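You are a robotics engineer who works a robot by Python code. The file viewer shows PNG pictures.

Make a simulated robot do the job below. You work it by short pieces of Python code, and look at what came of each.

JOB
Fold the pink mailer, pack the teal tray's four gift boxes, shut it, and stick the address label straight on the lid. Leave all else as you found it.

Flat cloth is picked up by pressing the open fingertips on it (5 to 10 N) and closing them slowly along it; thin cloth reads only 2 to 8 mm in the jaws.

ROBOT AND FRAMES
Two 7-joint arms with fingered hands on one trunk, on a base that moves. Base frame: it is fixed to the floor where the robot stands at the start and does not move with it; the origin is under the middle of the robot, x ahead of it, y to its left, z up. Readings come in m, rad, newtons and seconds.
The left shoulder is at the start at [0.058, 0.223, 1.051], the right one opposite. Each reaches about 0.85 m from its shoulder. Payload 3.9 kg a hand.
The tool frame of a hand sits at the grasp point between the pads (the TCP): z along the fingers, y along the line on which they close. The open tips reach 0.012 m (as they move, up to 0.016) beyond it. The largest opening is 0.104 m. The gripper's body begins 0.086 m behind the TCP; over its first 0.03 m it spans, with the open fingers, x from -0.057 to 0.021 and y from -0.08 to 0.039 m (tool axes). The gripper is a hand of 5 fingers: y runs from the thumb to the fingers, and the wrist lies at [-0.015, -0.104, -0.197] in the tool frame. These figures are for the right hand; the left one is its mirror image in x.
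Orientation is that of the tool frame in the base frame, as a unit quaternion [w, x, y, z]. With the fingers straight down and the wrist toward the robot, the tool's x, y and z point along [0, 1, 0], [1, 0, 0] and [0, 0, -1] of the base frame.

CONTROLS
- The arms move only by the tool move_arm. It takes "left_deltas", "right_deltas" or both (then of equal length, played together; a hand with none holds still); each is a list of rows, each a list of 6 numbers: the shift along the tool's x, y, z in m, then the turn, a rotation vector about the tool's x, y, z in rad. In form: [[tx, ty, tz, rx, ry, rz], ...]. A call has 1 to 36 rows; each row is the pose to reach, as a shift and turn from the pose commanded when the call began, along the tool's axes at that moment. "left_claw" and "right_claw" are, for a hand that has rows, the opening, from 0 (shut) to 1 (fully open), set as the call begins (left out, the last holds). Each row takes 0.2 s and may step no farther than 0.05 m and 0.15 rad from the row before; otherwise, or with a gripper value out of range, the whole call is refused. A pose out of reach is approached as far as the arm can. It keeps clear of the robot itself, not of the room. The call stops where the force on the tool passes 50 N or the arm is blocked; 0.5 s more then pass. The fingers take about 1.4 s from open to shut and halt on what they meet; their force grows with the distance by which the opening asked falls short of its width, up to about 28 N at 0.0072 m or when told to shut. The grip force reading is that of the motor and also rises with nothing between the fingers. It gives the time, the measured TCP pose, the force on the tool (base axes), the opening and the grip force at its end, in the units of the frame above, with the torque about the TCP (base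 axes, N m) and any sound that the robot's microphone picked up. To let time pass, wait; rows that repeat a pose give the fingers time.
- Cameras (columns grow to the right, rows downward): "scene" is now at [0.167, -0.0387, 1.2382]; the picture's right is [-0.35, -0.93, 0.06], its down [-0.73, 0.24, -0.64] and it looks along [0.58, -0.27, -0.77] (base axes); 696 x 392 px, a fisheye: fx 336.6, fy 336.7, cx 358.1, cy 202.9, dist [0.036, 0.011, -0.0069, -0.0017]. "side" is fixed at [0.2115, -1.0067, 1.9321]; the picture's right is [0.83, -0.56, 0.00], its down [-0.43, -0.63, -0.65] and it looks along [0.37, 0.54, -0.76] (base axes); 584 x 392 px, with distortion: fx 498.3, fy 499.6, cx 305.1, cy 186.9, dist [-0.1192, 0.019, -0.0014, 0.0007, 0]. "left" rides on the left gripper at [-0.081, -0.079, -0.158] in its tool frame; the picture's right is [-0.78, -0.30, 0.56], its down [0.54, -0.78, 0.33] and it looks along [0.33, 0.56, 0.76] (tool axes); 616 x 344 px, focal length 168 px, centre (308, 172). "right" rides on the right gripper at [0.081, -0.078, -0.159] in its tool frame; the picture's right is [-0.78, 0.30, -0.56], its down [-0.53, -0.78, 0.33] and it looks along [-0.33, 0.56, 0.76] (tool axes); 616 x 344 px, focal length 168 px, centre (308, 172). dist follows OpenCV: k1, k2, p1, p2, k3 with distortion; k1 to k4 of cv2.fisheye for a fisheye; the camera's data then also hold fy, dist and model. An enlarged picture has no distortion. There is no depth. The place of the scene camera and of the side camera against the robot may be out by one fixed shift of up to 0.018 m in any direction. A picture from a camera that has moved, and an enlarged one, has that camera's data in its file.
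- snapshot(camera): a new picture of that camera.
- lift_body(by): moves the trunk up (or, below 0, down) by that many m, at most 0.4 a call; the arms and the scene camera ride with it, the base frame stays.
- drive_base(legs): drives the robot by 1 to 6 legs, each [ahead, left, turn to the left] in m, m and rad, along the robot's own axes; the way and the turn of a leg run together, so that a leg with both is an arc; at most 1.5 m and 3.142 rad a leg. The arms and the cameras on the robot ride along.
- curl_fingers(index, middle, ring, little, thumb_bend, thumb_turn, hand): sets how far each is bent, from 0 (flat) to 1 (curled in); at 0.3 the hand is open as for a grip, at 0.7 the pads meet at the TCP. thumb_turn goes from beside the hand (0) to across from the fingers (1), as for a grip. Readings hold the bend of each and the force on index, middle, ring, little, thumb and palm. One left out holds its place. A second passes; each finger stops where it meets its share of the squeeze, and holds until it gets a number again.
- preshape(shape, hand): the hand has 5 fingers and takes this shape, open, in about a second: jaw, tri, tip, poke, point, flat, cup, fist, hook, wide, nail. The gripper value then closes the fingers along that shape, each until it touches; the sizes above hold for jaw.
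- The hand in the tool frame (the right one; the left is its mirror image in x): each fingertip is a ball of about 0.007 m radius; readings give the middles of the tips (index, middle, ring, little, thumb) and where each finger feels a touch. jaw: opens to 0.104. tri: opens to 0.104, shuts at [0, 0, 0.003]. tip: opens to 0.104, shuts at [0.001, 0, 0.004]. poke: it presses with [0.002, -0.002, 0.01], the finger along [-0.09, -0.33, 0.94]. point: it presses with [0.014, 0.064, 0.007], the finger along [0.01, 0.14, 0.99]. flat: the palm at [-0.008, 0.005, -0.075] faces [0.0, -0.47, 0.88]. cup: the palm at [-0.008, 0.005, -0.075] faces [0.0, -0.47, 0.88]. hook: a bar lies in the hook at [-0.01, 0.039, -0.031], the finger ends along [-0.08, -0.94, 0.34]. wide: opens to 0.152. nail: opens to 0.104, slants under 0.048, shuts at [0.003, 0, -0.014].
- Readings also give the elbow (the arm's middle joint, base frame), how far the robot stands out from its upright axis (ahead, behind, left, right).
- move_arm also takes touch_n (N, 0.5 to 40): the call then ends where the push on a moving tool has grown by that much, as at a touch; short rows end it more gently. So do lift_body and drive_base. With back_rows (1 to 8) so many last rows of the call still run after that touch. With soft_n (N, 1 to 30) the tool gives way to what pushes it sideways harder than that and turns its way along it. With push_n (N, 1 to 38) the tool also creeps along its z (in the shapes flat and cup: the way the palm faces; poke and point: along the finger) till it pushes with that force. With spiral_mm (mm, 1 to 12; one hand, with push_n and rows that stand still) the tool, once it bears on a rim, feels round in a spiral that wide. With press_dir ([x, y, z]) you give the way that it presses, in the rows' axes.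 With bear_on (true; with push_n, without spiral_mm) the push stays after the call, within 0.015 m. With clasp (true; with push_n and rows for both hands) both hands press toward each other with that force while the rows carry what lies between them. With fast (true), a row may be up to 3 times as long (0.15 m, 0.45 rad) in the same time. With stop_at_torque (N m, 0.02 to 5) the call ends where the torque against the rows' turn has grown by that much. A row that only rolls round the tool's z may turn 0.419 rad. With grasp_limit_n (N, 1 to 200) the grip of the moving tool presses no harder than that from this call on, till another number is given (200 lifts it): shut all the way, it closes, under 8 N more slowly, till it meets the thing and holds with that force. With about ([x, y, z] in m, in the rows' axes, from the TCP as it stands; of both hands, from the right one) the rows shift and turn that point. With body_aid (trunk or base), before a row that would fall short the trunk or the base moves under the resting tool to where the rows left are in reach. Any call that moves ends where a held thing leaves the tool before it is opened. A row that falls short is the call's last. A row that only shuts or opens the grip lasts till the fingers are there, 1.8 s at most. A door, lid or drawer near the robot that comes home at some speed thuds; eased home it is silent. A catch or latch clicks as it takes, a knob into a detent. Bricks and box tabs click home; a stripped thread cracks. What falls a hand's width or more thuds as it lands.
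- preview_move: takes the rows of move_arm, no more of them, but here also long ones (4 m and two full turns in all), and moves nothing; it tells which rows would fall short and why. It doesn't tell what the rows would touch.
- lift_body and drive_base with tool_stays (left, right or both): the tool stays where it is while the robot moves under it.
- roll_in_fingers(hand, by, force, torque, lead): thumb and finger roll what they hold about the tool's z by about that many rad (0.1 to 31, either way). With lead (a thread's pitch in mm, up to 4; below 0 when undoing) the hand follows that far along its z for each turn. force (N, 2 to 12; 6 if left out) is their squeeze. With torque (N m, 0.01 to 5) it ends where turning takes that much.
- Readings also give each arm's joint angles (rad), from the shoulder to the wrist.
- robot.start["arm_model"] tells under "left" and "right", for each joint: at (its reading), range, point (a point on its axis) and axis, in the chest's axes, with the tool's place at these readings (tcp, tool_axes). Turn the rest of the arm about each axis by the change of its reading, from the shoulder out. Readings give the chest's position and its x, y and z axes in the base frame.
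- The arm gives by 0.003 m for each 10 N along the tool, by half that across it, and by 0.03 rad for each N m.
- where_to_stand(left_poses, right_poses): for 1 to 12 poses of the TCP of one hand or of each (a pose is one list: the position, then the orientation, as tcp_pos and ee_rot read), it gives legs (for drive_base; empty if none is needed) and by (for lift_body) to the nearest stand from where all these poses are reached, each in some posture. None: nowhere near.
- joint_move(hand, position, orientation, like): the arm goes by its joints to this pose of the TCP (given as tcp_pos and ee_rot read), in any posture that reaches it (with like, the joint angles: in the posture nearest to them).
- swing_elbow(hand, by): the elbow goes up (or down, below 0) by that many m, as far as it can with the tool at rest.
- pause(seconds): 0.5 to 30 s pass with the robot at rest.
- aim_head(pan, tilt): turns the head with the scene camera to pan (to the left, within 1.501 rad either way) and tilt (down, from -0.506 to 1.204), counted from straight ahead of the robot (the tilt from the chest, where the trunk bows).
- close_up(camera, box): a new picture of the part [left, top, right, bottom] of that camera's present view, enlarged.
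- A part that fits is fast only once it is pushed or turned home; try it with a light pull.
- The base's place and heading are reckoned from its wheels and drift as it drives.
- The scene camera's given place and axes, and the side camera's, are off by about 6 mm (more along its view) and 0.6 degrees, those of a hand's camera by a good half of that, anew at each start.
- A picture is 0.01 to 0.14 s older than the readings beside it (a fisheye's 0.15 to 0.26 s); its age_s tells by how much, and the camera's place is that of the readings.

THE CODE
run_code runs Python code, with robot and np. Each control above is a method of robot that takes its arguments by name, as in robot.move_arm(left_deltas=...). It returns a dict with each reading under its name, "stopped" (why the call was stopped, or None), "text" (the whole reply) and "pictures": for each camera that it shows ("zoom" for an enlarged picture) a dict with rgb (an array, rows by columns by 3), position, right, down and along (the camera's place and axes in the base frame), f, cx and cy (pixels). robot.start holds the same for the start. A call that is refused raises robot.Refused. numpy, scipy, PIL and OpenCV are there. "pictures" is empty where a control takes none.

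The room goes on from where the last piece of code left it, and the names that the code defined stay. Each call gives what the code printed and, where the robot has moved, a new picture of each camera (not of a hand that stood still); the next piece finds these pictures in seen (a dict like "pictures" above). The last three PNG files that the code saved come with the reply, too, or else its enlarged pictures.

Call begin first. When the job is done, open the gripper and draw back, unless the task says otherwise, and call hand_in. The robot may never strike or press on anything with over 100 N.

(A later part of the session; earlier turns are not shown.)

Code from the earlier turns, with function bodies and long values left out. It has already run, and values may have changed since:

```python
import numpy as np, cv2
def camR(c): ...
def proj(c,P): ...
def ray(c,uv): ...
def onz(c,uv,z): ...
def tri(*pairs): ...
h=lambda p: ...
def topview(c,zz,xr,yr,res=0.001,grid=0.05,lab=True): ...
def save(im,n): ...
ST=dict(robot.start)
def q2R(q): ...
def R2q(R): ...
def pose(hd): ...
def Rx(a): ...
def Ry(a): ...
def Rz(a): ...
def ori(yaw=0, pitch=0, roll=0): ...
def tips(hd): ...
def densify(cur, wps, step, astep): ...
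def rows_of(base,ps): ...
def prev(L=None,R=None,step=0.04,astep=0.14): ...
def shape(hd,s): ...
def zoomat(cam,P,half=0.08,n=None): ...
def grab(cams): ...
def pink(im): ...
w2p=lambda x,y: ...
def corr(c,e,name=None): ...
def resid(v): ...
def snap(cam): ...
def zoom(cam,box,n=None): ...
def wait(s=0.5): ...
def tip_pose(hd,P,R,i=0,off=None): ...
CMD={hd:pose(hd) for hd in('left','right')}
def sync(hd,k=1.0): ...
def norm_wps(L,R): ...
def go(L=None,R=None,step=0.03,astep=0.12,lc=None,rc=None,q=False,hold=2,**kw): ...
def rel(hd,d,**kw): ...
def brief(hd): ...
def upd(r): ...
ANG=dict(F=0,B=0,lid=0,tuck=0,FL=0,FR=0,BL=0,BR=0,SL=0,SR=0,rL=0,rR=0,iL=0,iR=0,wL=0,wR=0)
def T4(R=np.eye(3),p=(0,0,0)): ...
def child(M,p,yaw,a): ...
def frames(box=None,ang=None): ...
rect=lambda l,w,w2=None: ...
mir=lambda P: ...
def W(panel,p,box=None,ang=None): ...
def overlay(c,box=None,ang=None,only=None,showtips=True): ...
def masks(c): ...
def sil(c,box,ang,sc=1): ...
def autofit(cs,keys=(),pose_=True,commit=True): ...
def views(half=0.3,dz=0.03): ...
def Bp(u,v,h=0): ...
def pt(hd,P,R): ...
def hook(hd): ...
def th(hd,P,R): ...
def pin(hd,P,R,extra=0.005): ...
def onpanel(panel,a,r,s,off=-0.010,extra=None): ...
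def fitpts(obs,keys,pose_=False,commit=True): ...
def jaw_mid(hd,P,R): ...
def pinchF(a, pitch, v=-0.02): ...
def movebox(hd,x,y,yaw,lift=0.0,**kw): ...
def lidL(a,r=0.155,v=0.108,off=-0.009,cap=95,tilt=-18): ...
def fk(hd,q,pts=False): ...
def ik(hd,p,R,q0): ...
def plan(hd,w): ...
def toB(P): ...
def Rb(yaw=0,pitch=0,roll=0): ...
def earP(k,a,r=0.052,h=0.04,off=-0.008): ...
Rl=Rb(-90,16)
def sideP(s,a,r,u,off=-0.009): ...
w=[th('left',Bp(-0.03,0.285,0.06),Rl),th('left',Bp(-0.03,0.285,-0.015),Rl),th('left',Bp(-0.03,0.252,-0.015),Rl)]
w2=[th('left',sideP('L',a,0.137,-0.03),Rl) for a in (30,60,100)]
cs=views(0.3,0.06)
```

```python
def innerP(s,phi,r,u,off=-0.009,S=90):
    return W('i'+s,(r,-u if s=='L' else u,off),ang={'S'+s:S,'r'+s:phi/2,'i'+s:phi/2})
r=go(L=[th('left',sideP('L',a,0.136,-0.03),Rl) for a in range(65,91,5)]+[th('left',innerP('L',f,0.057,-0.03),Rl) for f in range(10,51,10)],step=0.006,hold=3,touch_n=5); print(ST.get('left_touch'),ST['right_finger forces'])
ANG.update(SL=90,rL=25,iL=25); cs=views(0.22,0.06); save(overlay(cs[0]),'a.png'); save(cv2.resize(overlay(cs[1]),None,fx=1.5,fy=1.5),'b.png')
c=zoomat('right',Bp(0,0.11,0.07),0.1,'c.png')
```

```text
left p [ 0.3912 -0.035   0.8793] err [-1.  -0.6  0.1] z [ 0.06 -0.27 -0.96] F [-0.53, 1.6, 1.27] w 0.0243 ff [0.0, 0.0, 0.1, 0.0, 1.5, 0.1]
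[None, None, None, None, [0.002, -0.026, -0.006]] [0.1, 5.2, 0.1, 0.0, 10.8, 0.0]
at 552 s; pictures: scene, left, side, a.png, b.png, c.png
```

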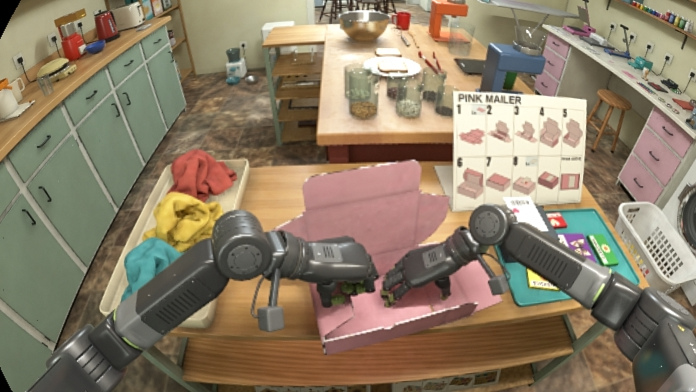

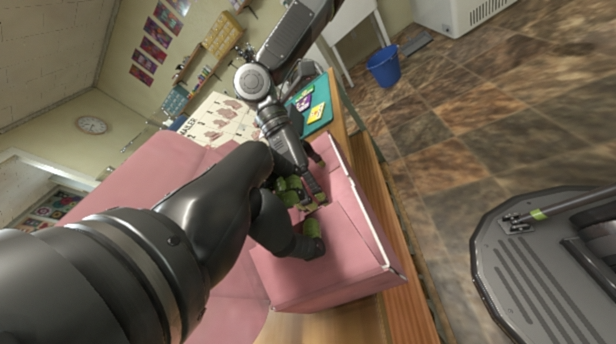

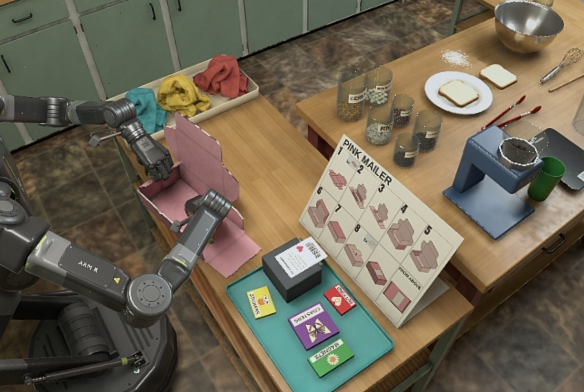

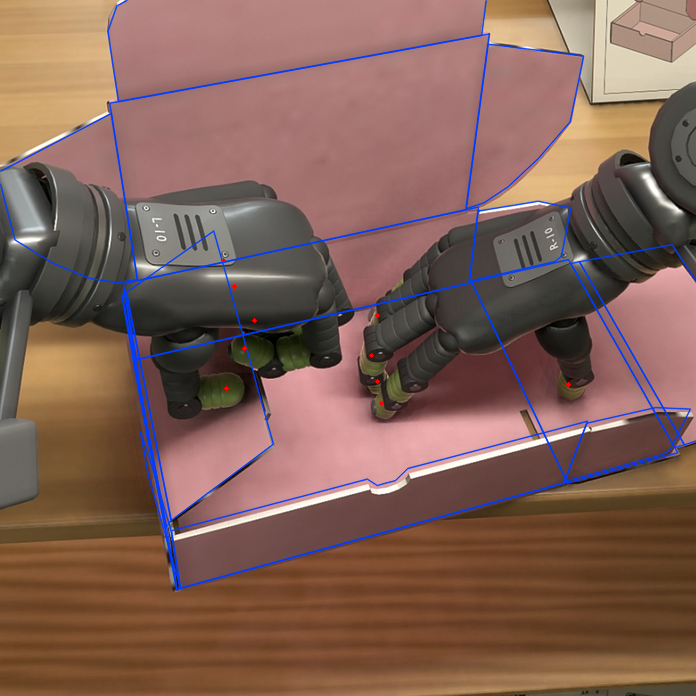

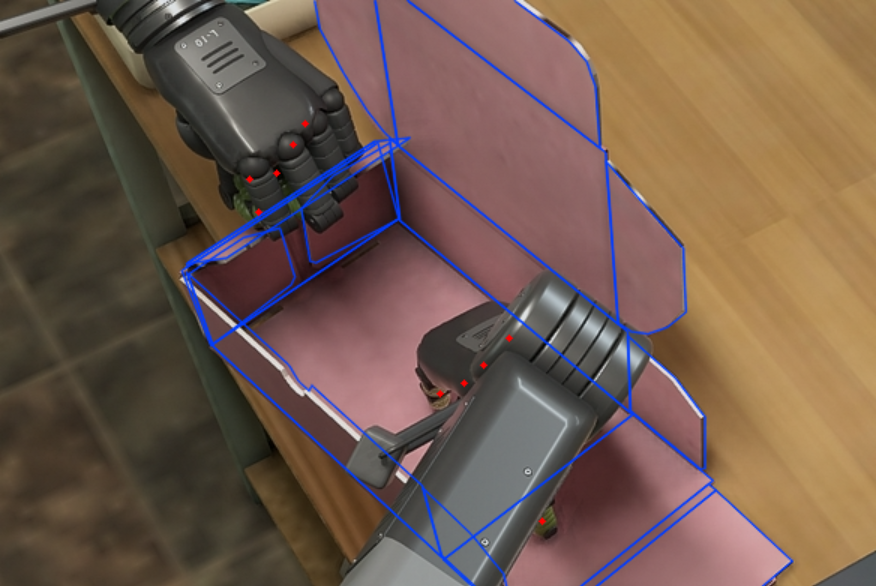

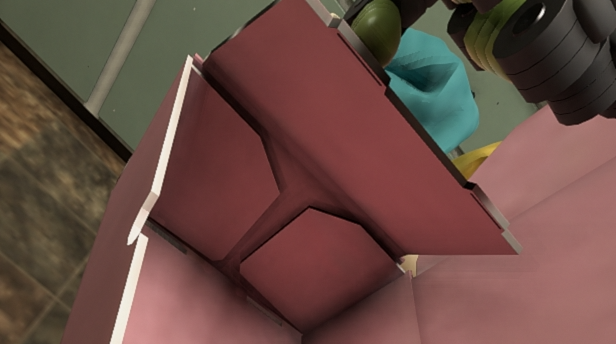

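```python
r=go(L=[th('left',innerP('L',f,0.055,-0.03),Rl) for f in range(60,96,7)],step=0.006,hold=3,touch_n=5); print(ST.get('left_touch'),ST['right_finger forces'])
ANG.update(SL=90,rL=47,iL=47)
c=zoomat('right',Bp(0,0.11,0.07),0.1,'c.png')
go(L=[th('left',innerP('L',f,0.055,-0.03),Rl) for f in range(85,39,-15)]+[th('left',Bp(-0.03,0.13,0.15),Rl),th('left',Bp(-0.03,0.19,0.17),Rl)],step=0.012,hold=3)
ANG.update(SL=65,rL=25,iL=25); cs=views(0.25,0.06); autofit(cs,['SL','rL','B'],pose_=False); save(overlay(cs[0]),'a.png'); save(cv2.resize(overlay(cs[1]),None,fx=1.5,fy=1.5),'b.png')
```

```text
left p [ 0.3964 -0.0538  0.8395] err [-0.1 -0.2  1.1] z [ 0.06 -0.26 -0.96] F [0.27, -0.11, 1.79] w 0.024 ff [0.0, 0.1, 0.0, 0.0, 1.6, 0.0]
[None, None, None, None, [0.003, -0.0329, -0.0072]] [0.0, 7.3, 0.1, 0.0, 8.6, 0.0]
left p [0.367  0.0763 0.9274] err [-0.1 -1.6 -0.6] z [ 0.06 -0.27 -0.96] F [0.21, 0.17, 0.03] w 0.024 ff [0.1, 0.1, 0.0, 0.0, 0.1, 0.0]
{'x': 0.4299, 'y': -0.0681, 'yaw': 12.5203} {'SL': 67.2, 'rL': 30.2, 'B': 83.3}
at 564 s; pictures: scene, left, side, c.png, a.png, b.png
```

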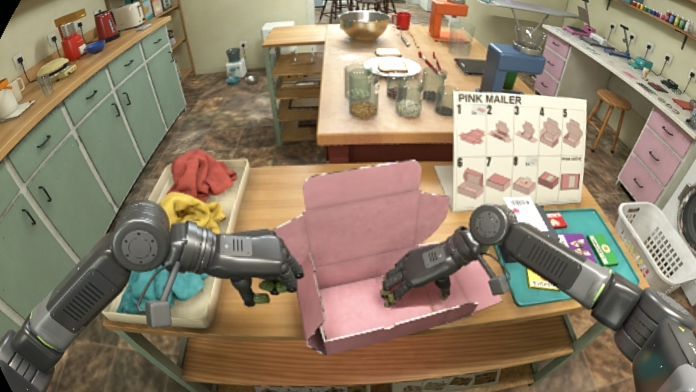

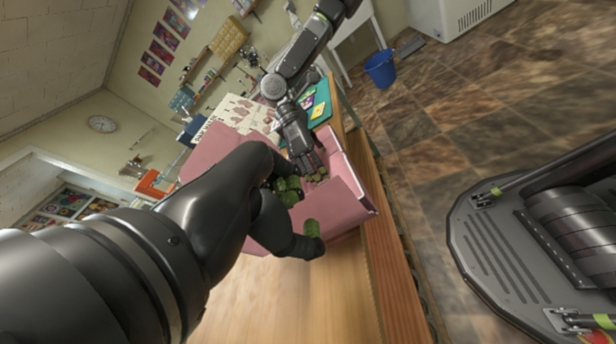

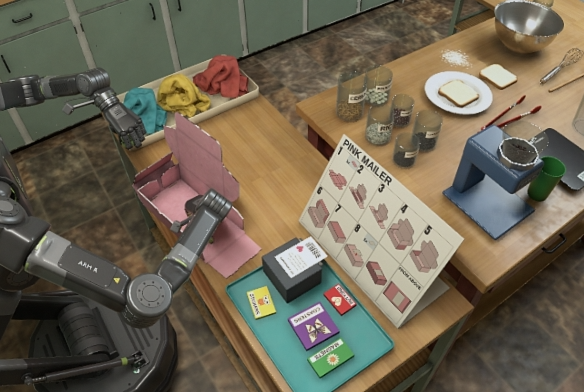

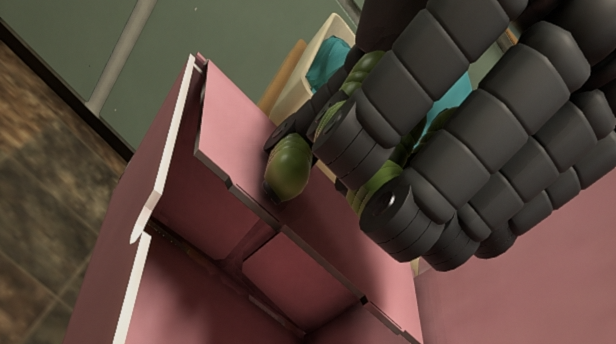

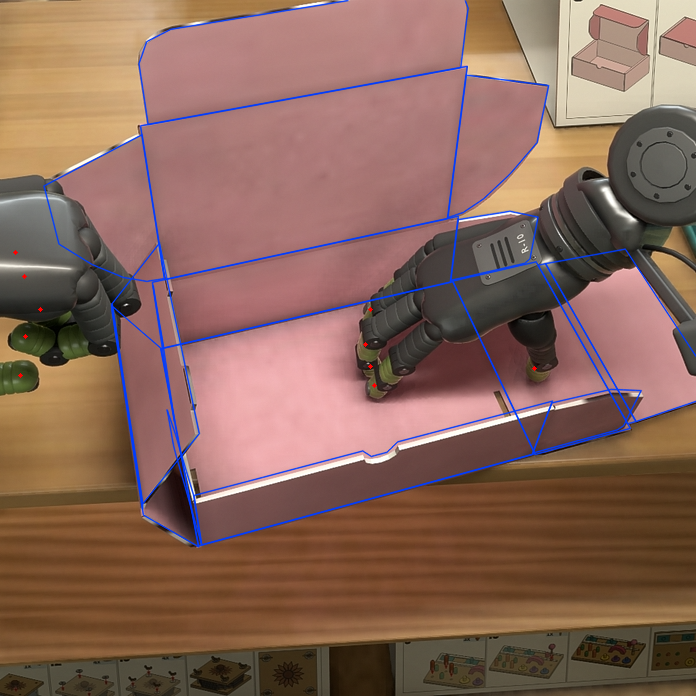

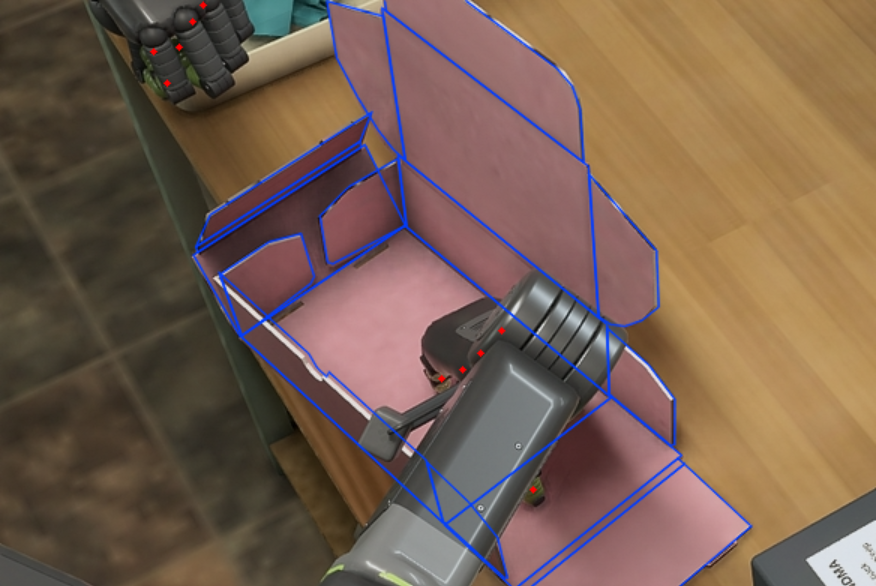

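```python
shape('left','jaw'); go(L=CMD['left'],lc=0.53,hold=4,q=True); print(ST['left_fingertips'],ST['left_gripper_width'])
def jawpose(hd,P,R,c): # P: place of the middle fingertip's centre
    return tip_pose(hd,P,R,off=[0.011 if hd=='left' else -0.011,0.052*c+0.007,0.004])
Rl=Rb(-90,0)
for f in (55,80,95,110,120,135,150,165,180): print(f,toB(innerP('L',f,0.05,0.0)))
w=[jawpose('left',innerP('L',40,0.05,0,-0.03,S=67),Rl,0.53),jawpose('left',innerP('L',55,0.05,0,S=67),Rl,0.53)]
w+=[jawpose('left',innerP('L',f,0.05,0,S=S),Rl,0.53) for f,S in [(58,75),(62,83),(70,90),(80,90),(90,90),(100,90),(110,90),(120,90)]]
plan('left',[w[0],w[-1]])
go(L=w[0],step=0.015,q=True)
r=go(L=w[1:],step=0.006,hold=3,touch_n=7); print(ST.get('left_touch')); print(toB(tips('left')))
ANG.update(SL=90,rL=60,iL=60); cs=views(0.2,0.05); save(overlay(cs[0]),'a.png'); save(cv2.resize(overlay(cs[1]),None,fx=1.5,fy=1.5),'b.png')
c=zoomat('right',Bp(0,0.11,0.05),0.1,'c.png')
```

```text
[[-0.0061, 0.035, 0.0031], [0.0113, 0.0354, 0.0047], [0.0271, 0.0355, 0.0], [0.0432, 0.0373, -0.0119], [-0.0001, -0.0353, 0.0032]] 0.0549
55 [[0.     0.0762 0.1133]]
80 [[-0.      0.0631  0.094 ]]
95 [[-0.      0.0596  0.0805]]
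110 [[0.     0.0596 0.0666]]
120 [[-0.      0.0616  0.0575]]
135 [[-0.      0.0673  0.045 ]]
150 [[0.     0.0759 0.0344]]
165 [[-0.      0.0869  0.0264]]
180 [[0.     0.0995 0.0215]]
[ 0.79  0.81 -0.82  2.06  1.36 -1.28 -0.38] err 0.000 0.00 elbow [0.19 0.45 1.01] wrist [0.37  0.222 1.093]
[ 0.77  0.53 -0.99  1.85  1.11 -1.2  -0.34] err 0.000 0.00 elbow [0.22 0.37 0.96] wrist [0.39  0.129 1.022]
left p [0.3999 0.0212 0.8261] err [ 1.6 -2.2  1.6] z [ 0. -0. -1.] F [0.01, -0.22, 1.63] w 0.0554 ff [0.0, 1.5, 0.0, 0.0, 0.0, 0.1]
[None, [0.0099, 0.0356, 0.0124], None, None, None]
[[-0.016   0.0586  0.0601]
 [ 0.0005  0.0583  0.0597]
 [ 0.0172  0.0589  0.0635]
 [ 0.0333  0.0564  0.0752]
 [-0.01    0.1289  0.0598]]
at 581 s; pictures: scene, left, side, a.png, b.png, c.png
```

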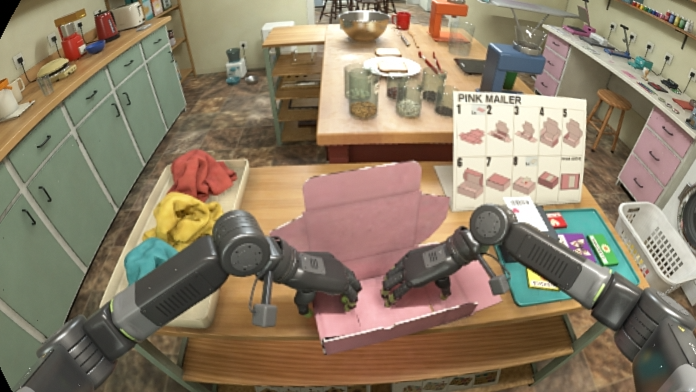

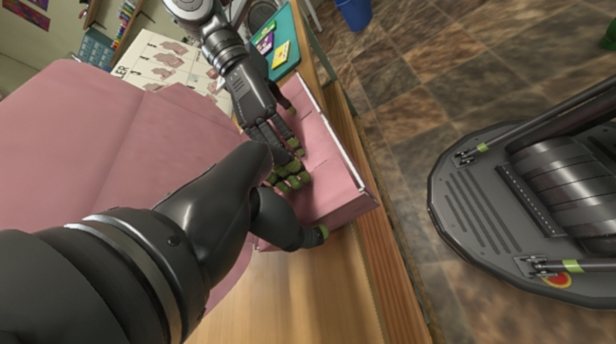

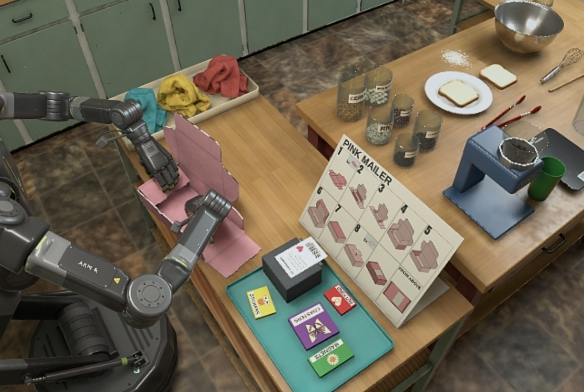

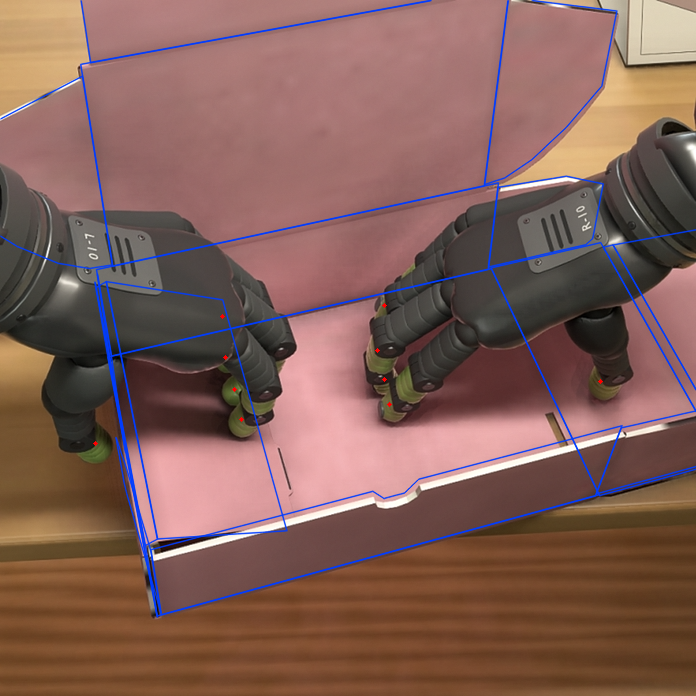

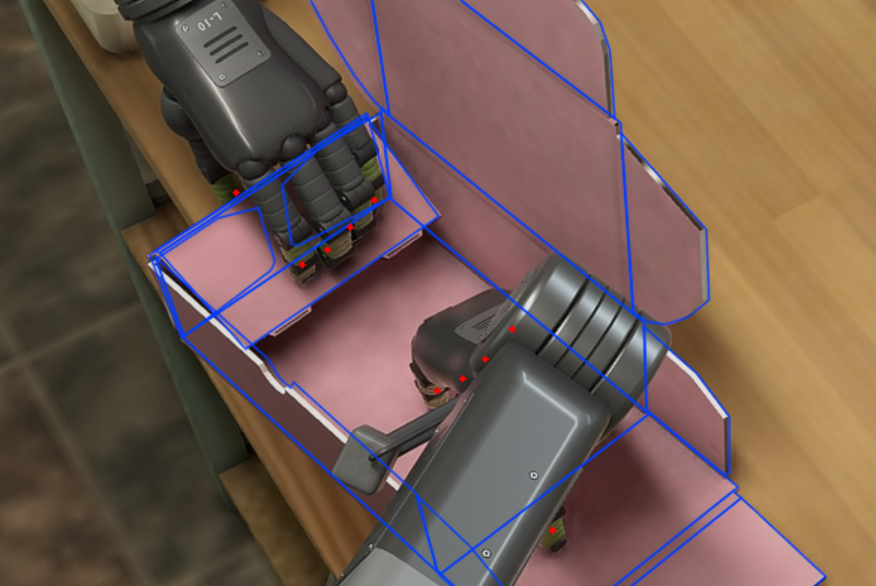

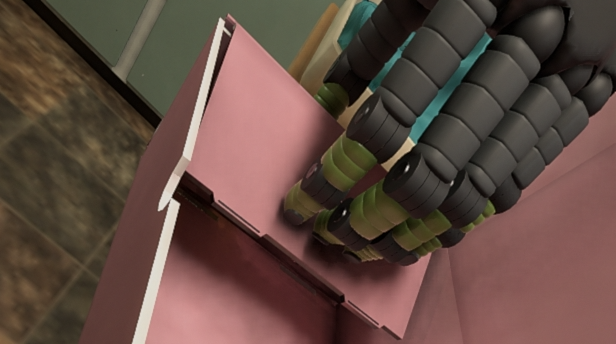

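```python
def rollstep(hd,s,f,vth=0.126,r=0.05,**kw):
    P=innerP(s,f,r,0.0); vf=abs(toB(P)[0,1]); c=max(0,(vth-vf-0.015)/0.104)
    rr=go(**{hd[0].upper():jawpose(hd,P,CMD[hd][1],c),hd[0]+'c':float(c)},step=0.005,hold=3,**kw); print('  ',f,round(c,2),toB(tips(hd))[[1,4]].round(4).tolist()); return rr
for f in (130,140,150,160):
    rollstep('left','L',f,grasp_limit_n=25)
ANG.update(SL=90,rL=80,iL=80); cs=views(0.2,0.05); save(overlay(cs[0]),'a.png'); save(cv2.resize(cs[1]['rgb'],None,fx=1.5,fy=1.5),'b.png')
c=zoomat('right',Bp(0,0.11,0.04),0.1,'c.png')
```

```text
left p [0.3988 0.0218 0.8195] err [ 0.3 -0.5  3.5] z [ 0.  0. -1.] F [-1.35, 4.99, 3.67] w 0.0408 ff [0.4, 0.6, 0.0, 0.0, 0.8, 0.0]
   130 0.44 [[0.0005, 0.066, 0.0535], [-0.0107, 0.1213, 0.0529]]
left p [0.3993 0.0237 0.8102] err [ 1.3 -1.   2. ] z [ 0.  0. -1.] F [-0.25, -1.02, 1.62] w 0.0412 ff [0.3, 1.5, 0.0, 0.0, 0.0, 0.0]
   140 0.4 [[0.0014, 0.0679, 0.0433], [-0.0097, 0.1248, 0.0441]]
left p [0.3989 0.0272 0.8029] err [ 1.5 -0.4  1.5] z [ 0.  0. -1.] F [0.06, -0.59, 2.04] w 0.0323 ff [1.2, 0.3, 0.3, 0.0, 0.5, 0.0]
   150 0.34 [[0.0019, 0.0761, 0.037], [-0.0102, 0.1219, 0.0372]]
left p [0.3971 0.0307 0.7971] err [ 0.5 -0.4  1.4] z [ 0.  0. -1.] F [0.73, 0.69, 2.37] w 0.0225 ff [1.5, 0.4, 0.0, 0.0, 1.3, 0.0]
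   160 0.27 [[0.0002, 0.0842, 0.0305], [-0.0105, 0.122, 0.0315]]
at 592 s; pictures: scene, left, side, a.png, b.png, c.png
```

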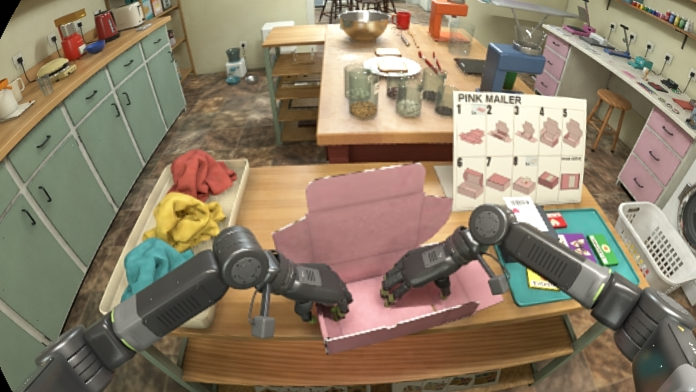

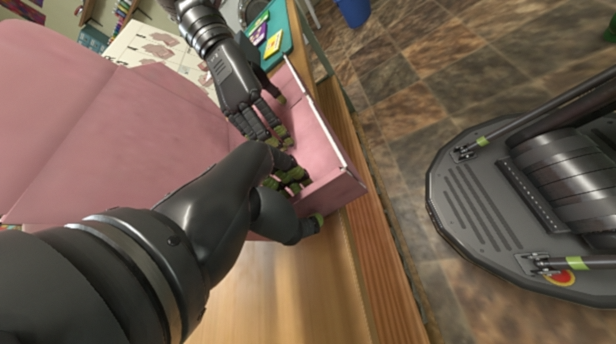

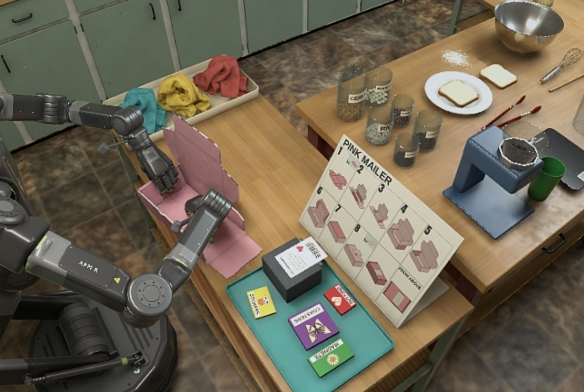

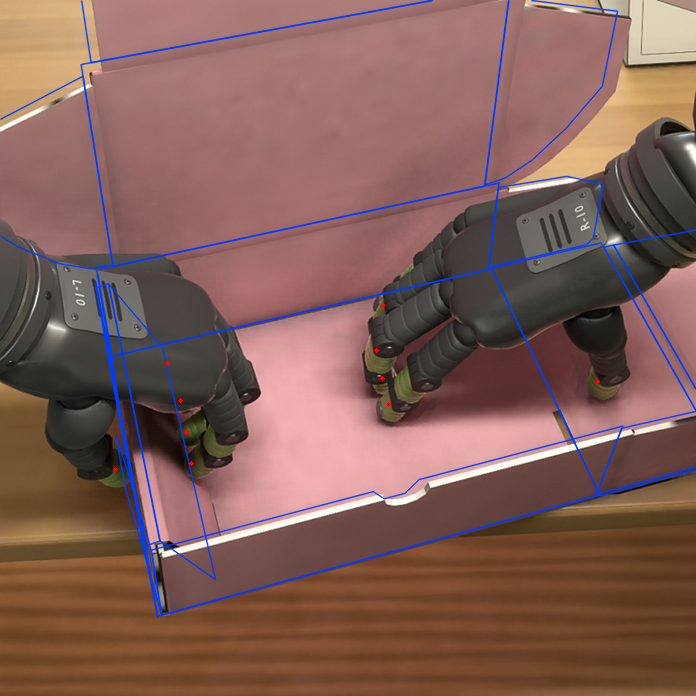

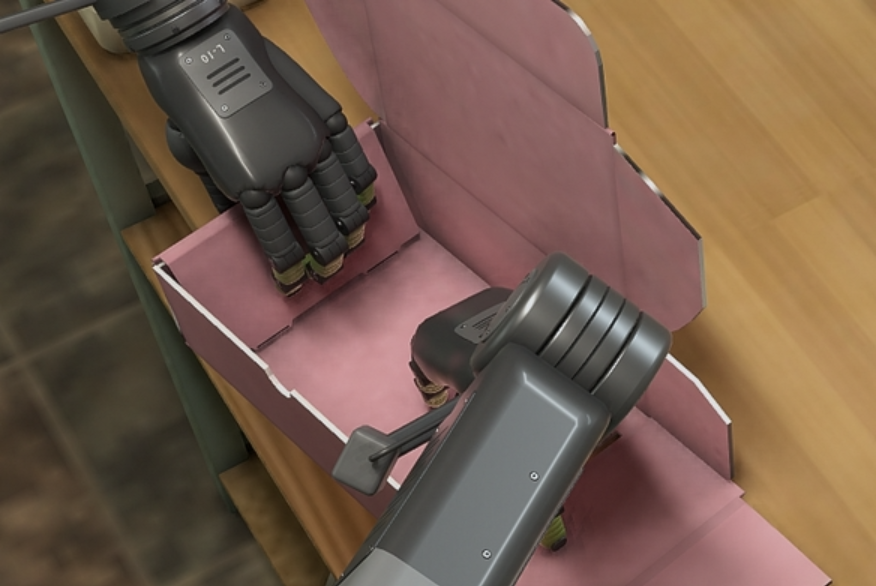

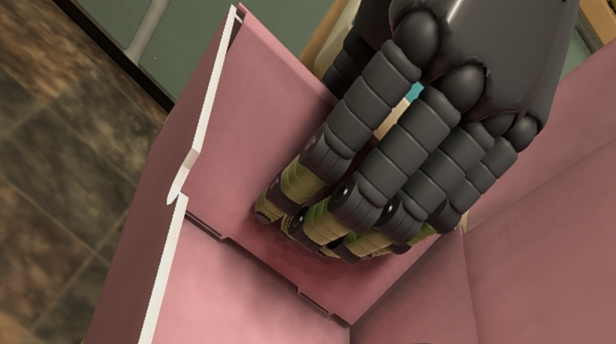

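```python
def notes(r): print([l for l in r['text'].split('\n') if not l.startswith(('left_','right_','clock','chest','head','trunk','robot x','stands'))])
r=go(L=(Bp(-0.011,0.106,0.030),Rl),lc=0.16,step=0.003,hold=4); notes(r); print(toB(tips('left'))[[1,4]])
r=go(L=(Bp(-0.011,0.109,0.027),Rl),lc=0.0,step=0.003,hold=6,grasp_limit_n=15); notes(r); print(toB(tips('left'))[[1,4]],ST.get('left_touch'))
cs=views(0.2,0.05); save(cs[0]['rgb'],'a.png'); save(cv2.resize(cs[1]['rgb'],None,fx=1.5,fy=1.5),'b.png')
c=zoomat('right',Bp(0,0.11,0.03),0.09,'c.png')
```

```text
left p [0.397  0.0329 0.7944] err [ 0.8 -0.1  1.4] z [ 0. -0. -1.] F [0.17, -0.65, 0.71] w 0.0201 ff [7.5, 4.0, 1.4, 0.1, 11.2, 0.0]
["left joints allow a turn about the tool's z of: [2.967, -2.094]"]
[[ 0.0014  0.0879  0.027 ]
 [-0.0106  0.1212  0.0298]]
left p [0.3962 0.0342 0.7941] err [ 0.7 -1.7  4.1] z [ 0.01 -0.01 -1.  ] F [0.61, -6.66, 5.25] w 0.0201 ff [10.0, 5.9, 2.2, 0.8, 11.0, 0.0]
["left joints allow a turn about the tool's z of: [2.967, -2.094]"]
[[ 0.0008  0.0893  0.0268]
 [-0.0096  0.1213  0.029 ]] [[-0.0052, 0.0141, 0.0054], [0.0113, 0.0134, 0.0053], [0.0278, 0.0129, 0.0018], [0.0429, 0.0095, -0.0104], [-0.0001, -0.0092, 0.0014]]
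at 601 s; pictures: scene, left, side, a.png, b.png, c.png
```

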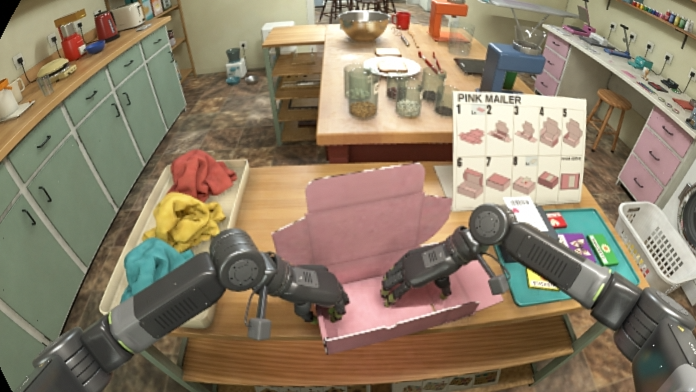

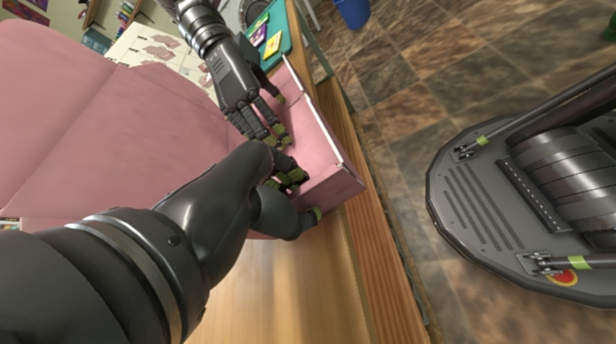

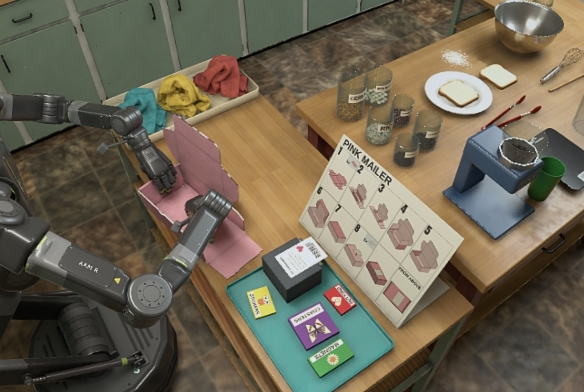

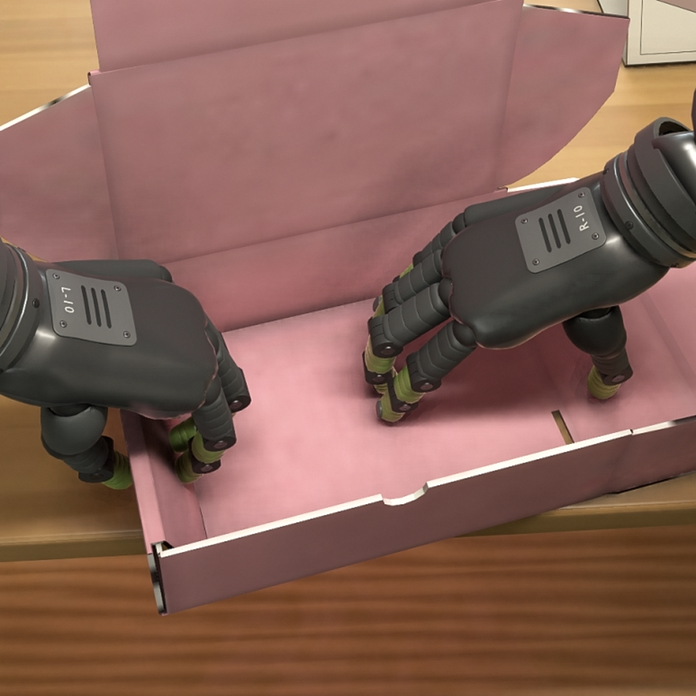

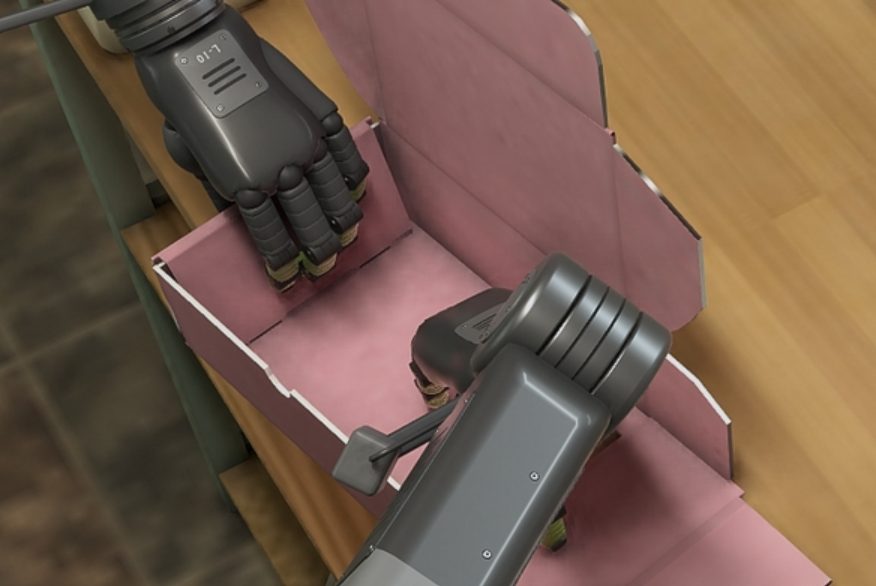

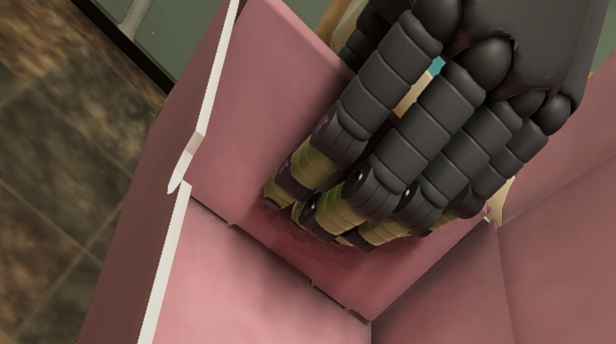

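```python
cs=views(0.3,0.06); ANG.update(SL=90,rL=83,iL=83); autofit(cs,['B'])
zoomat('scene',Bp(-0.07,0.105,0.05),0.04,'a.png'); zoomat('right',Bp(-0.04,0.1,0.03),0.045,'b.png'); zoomat('left',Bp(-0.06,0.11,0.05),0.035,'c.png')
```

```text
{'x': 0.4317, 'y': -0.0715, 'yaw': 12.2477} {'B': 85.7}
at 608 s; pictures: a.png, b.png, c.png
```

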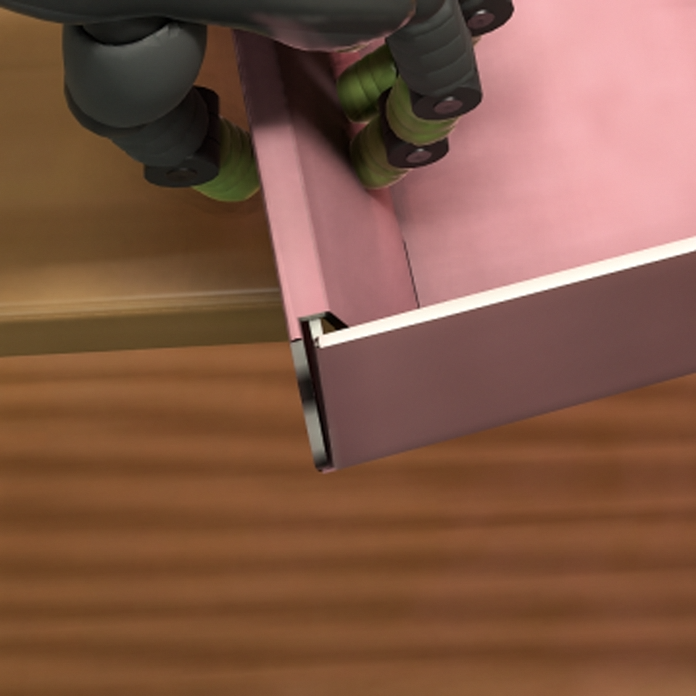

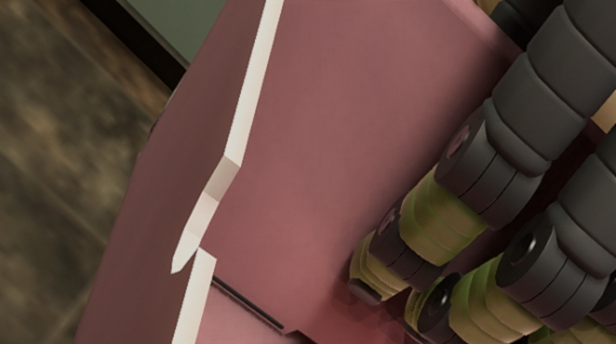

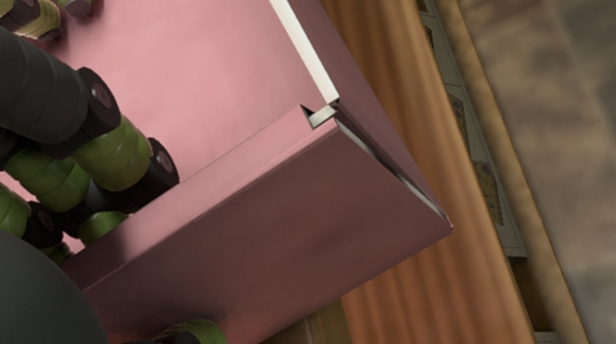

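```python
sync('left'); 
r=go(L=(CMD['left'][0]+[0,0,0.001],None),lc=0.0,step=0.003,hold=8,grasp_limit_n=200); notes(r); print(toB(tips('left'))[[1,4]],ST.get('left_touch'),ST['left_gripper_force'])
c=zoomat('right',Bp(0,0.11,0.03),0.09,'c.png')
```

```text
left p [0.3948 0.0369 0.792 ] err [-1.4  2.7 -3.1] z [ 0.  0. -1.] F [0.59, -1.39, 3.72] w 0.0119 ff [11.6, 4.5, 0.8, 2.7, 21.1, 0.0]
["left joints allow a turn about the tool's z of: [2.967, -2.094]"]
[[-0.002   0.1029  0.0267]
 [-0.0133  0.1223  0.0282]] [[-0.0066, 0.0061, 0.0033], [0.0112, 0.0062, 0.0019], [0.0272, 0.0059, -0.0009], [0.0425, 0.0061, -0.0128], [-0.0005, -0.0036, 0.0012]] 28.1
at 613 s; pictures: scene, left, side, c.png
```

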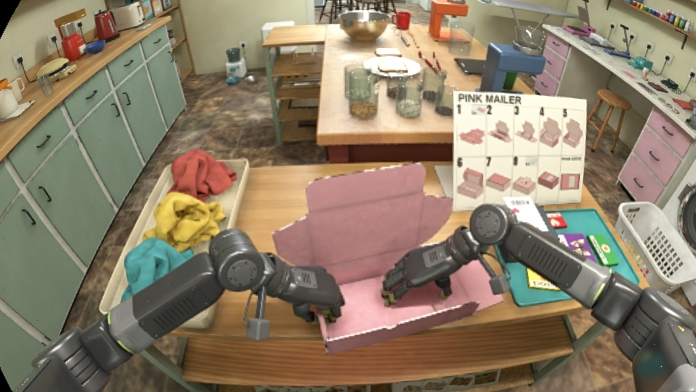

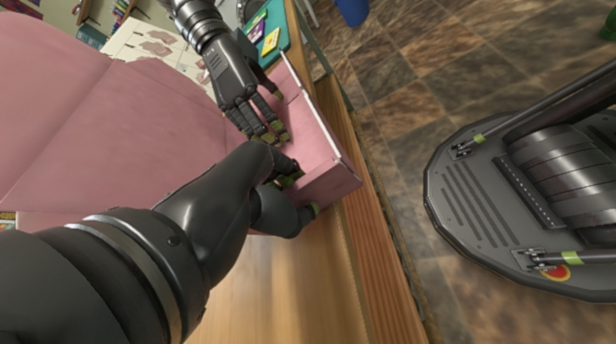

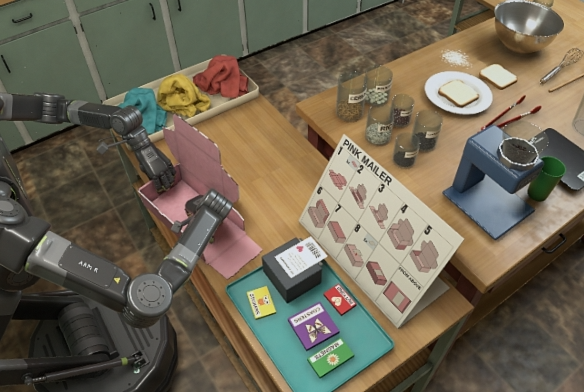

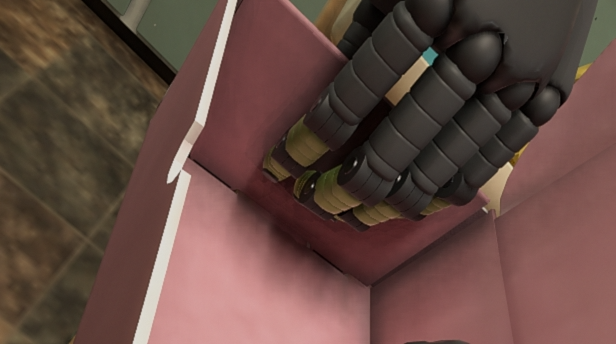

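```python
print(r.keys()); print(r['text'][-700:])
wait(0.5); sync('left')
r=go(L=(CMD['left'][0]+[0,0,0.002],None),lc=0.45,hold=6); notes(r)
c=zoomat('right',Bp(0,0.11,0.03),0.09,'c.png')
```

```text
dict_keys(['stopped', 'text', 'clock', 'left_tcp_pos', 'left_ee_rot', 'left_wrist_force', 'left_mean force', 'left_wrist_torque', 'left_gripper_width', 'left_gripper_force', 'left_shape', 'left_bend', 'left_finger forces', 'left_fingertips', 'left_touch', 'left_joint angles', 'left_elbow', 'right_tcp_pos', 'right_ee_rot', 'right_wrist_force', 'right_mean force', 'right_wrist_torque', 'right_gripper_width', 'right_gripper_force', 'right_shape', 'right_bend', 'right_finger forces', 'right_fingertips', 'right_touch', 'right_joint angles', 'right_elbow', "left joints allow a turn about the tool's z of", 'trunk travel left (down, up)', 'robot x, y, heading', 'stands out', 'chest position', 'chest axes', 'head pan, tilt', 'pictures'])
 0.0]
right_fingertips: [[0.005, 0.0582, 0.0026], [-0.0112, 0.0588, 0.0038], [-0.0263, 0.0606, 0.0003], [-0.0436, 0.056, -0.0178], [0.0002, -0.0581, 0.0014]]
right_touch: [-, [-0.0083, 0.0612, 0.0108], -, -, [0.005, -0.0639, 0.0079]]
right_joint angles: [0.853, 0.744, -1.077, 1.517, 1.637, -1.117, -1.121]
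right_elbow: [0.212, -0.4326, 1.0058]
left joints allow a turn about the tool's z of: [2.967, -2.094]
trunk travel left (down, up): [-0.288, 0.103]
robot x, y, heading: [0.0018, 0.0014, 0.003]
stands out: [0.511, 0.375, 0.461, 0.51]
chest position: [-0.0193, 0.0002, 1.1746]
chest axes: [[0.9992, 0.0001, -0.04], [-0.0001, 1.0, -0.0001], [0.04, 0.0001, 0.9992]]
head pan, tilt: [-0.051, 0.721]
SOUND ['heard: click, click']
left p [0.3964 0.0356 0.7935] err [ 1.  -0.7 -0.7] z [ 0. -0. -1.] F [0.08, 0.27, 0.01] w 0.0462 ff [0.0, 0.0, 0.0, 0.0, 0.1, 0.0]
["left joints allow a turn about the tool's z of: [2.967, -2.094]", 'heard: click, click']
at 618 s; pictures: scene, left, side, c.png
```

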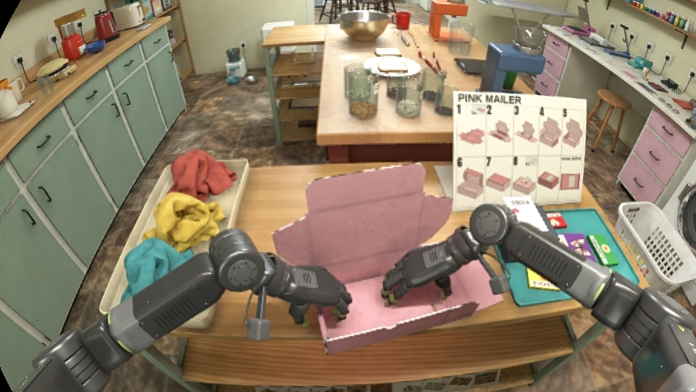

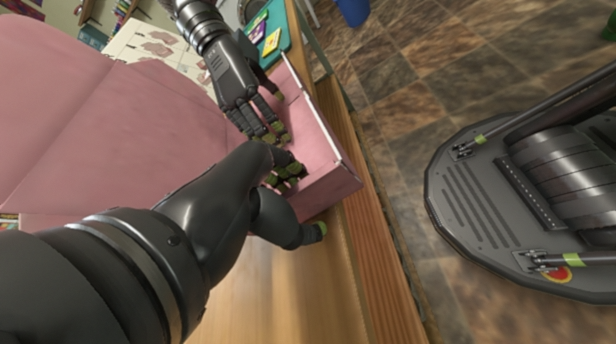

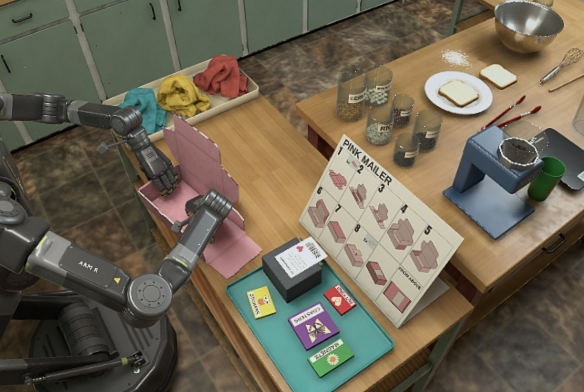

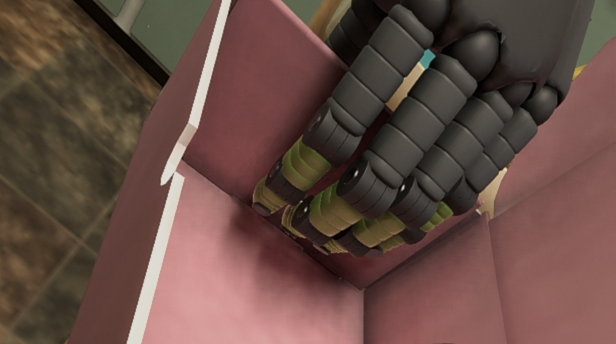

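```python
ANG.update(SL=90,rL=90,iL=90,FL=90,BL=90)
rel('right',[0,0,0.05],q=True)
go(R=[(Bp(-0.01,-0.15,0.14),Rb(75)),([0.38,-0.30,0.93],ori(50))],q=True)
cs=views(0.3,0.06); autofit(cs,['B','lid']); save(overlay(cs[0]),'a.png')
go(L=(Bp(-0.011,0.112,0.04),Rb(-90)),q=True)
go(L=CMD['left'],lc=0.0,grasp_limit_n=18,hold=5)
rel('left',[0,0,0.002],q=True)
movebox('left',0.44,-0.035,-11)
cs=views(0.3,0.06); autofit(cs,['B','lid']); save(overlay(cs[0]),'b.png')
```

```text
{'x': 0.432, 'y': -0.0713, 'yaw': 12.2135} {'B': 86.1, 'lid': 1.1}
left p [0.3988 0.0361 0.8036] err [0.8 0.2 0.4] z [ 0. -0. -1.] F [-0.18, -0.11, 0.31] w 0.0026 ff [9.5, 6.3, 0.0, 0.9, 16.7, 0.1]
left p [0.4519 0.0769 0.8058] err [ 0.9 -0.   0.6] z [-0.   -0.01 -1.  ] F [0.13, -0.17, -0.21] w 0.0026 ff [9.8, 6.8, 0.1, 0.0, 16.8, 0.0]
{'x': 0.4592, 'y': -0.036, 'yaw': -1.876} {'B': 87.4, 'lid': -1.0}
at 632 s; pictures: scene, right, left, side, a.png, b.png
```

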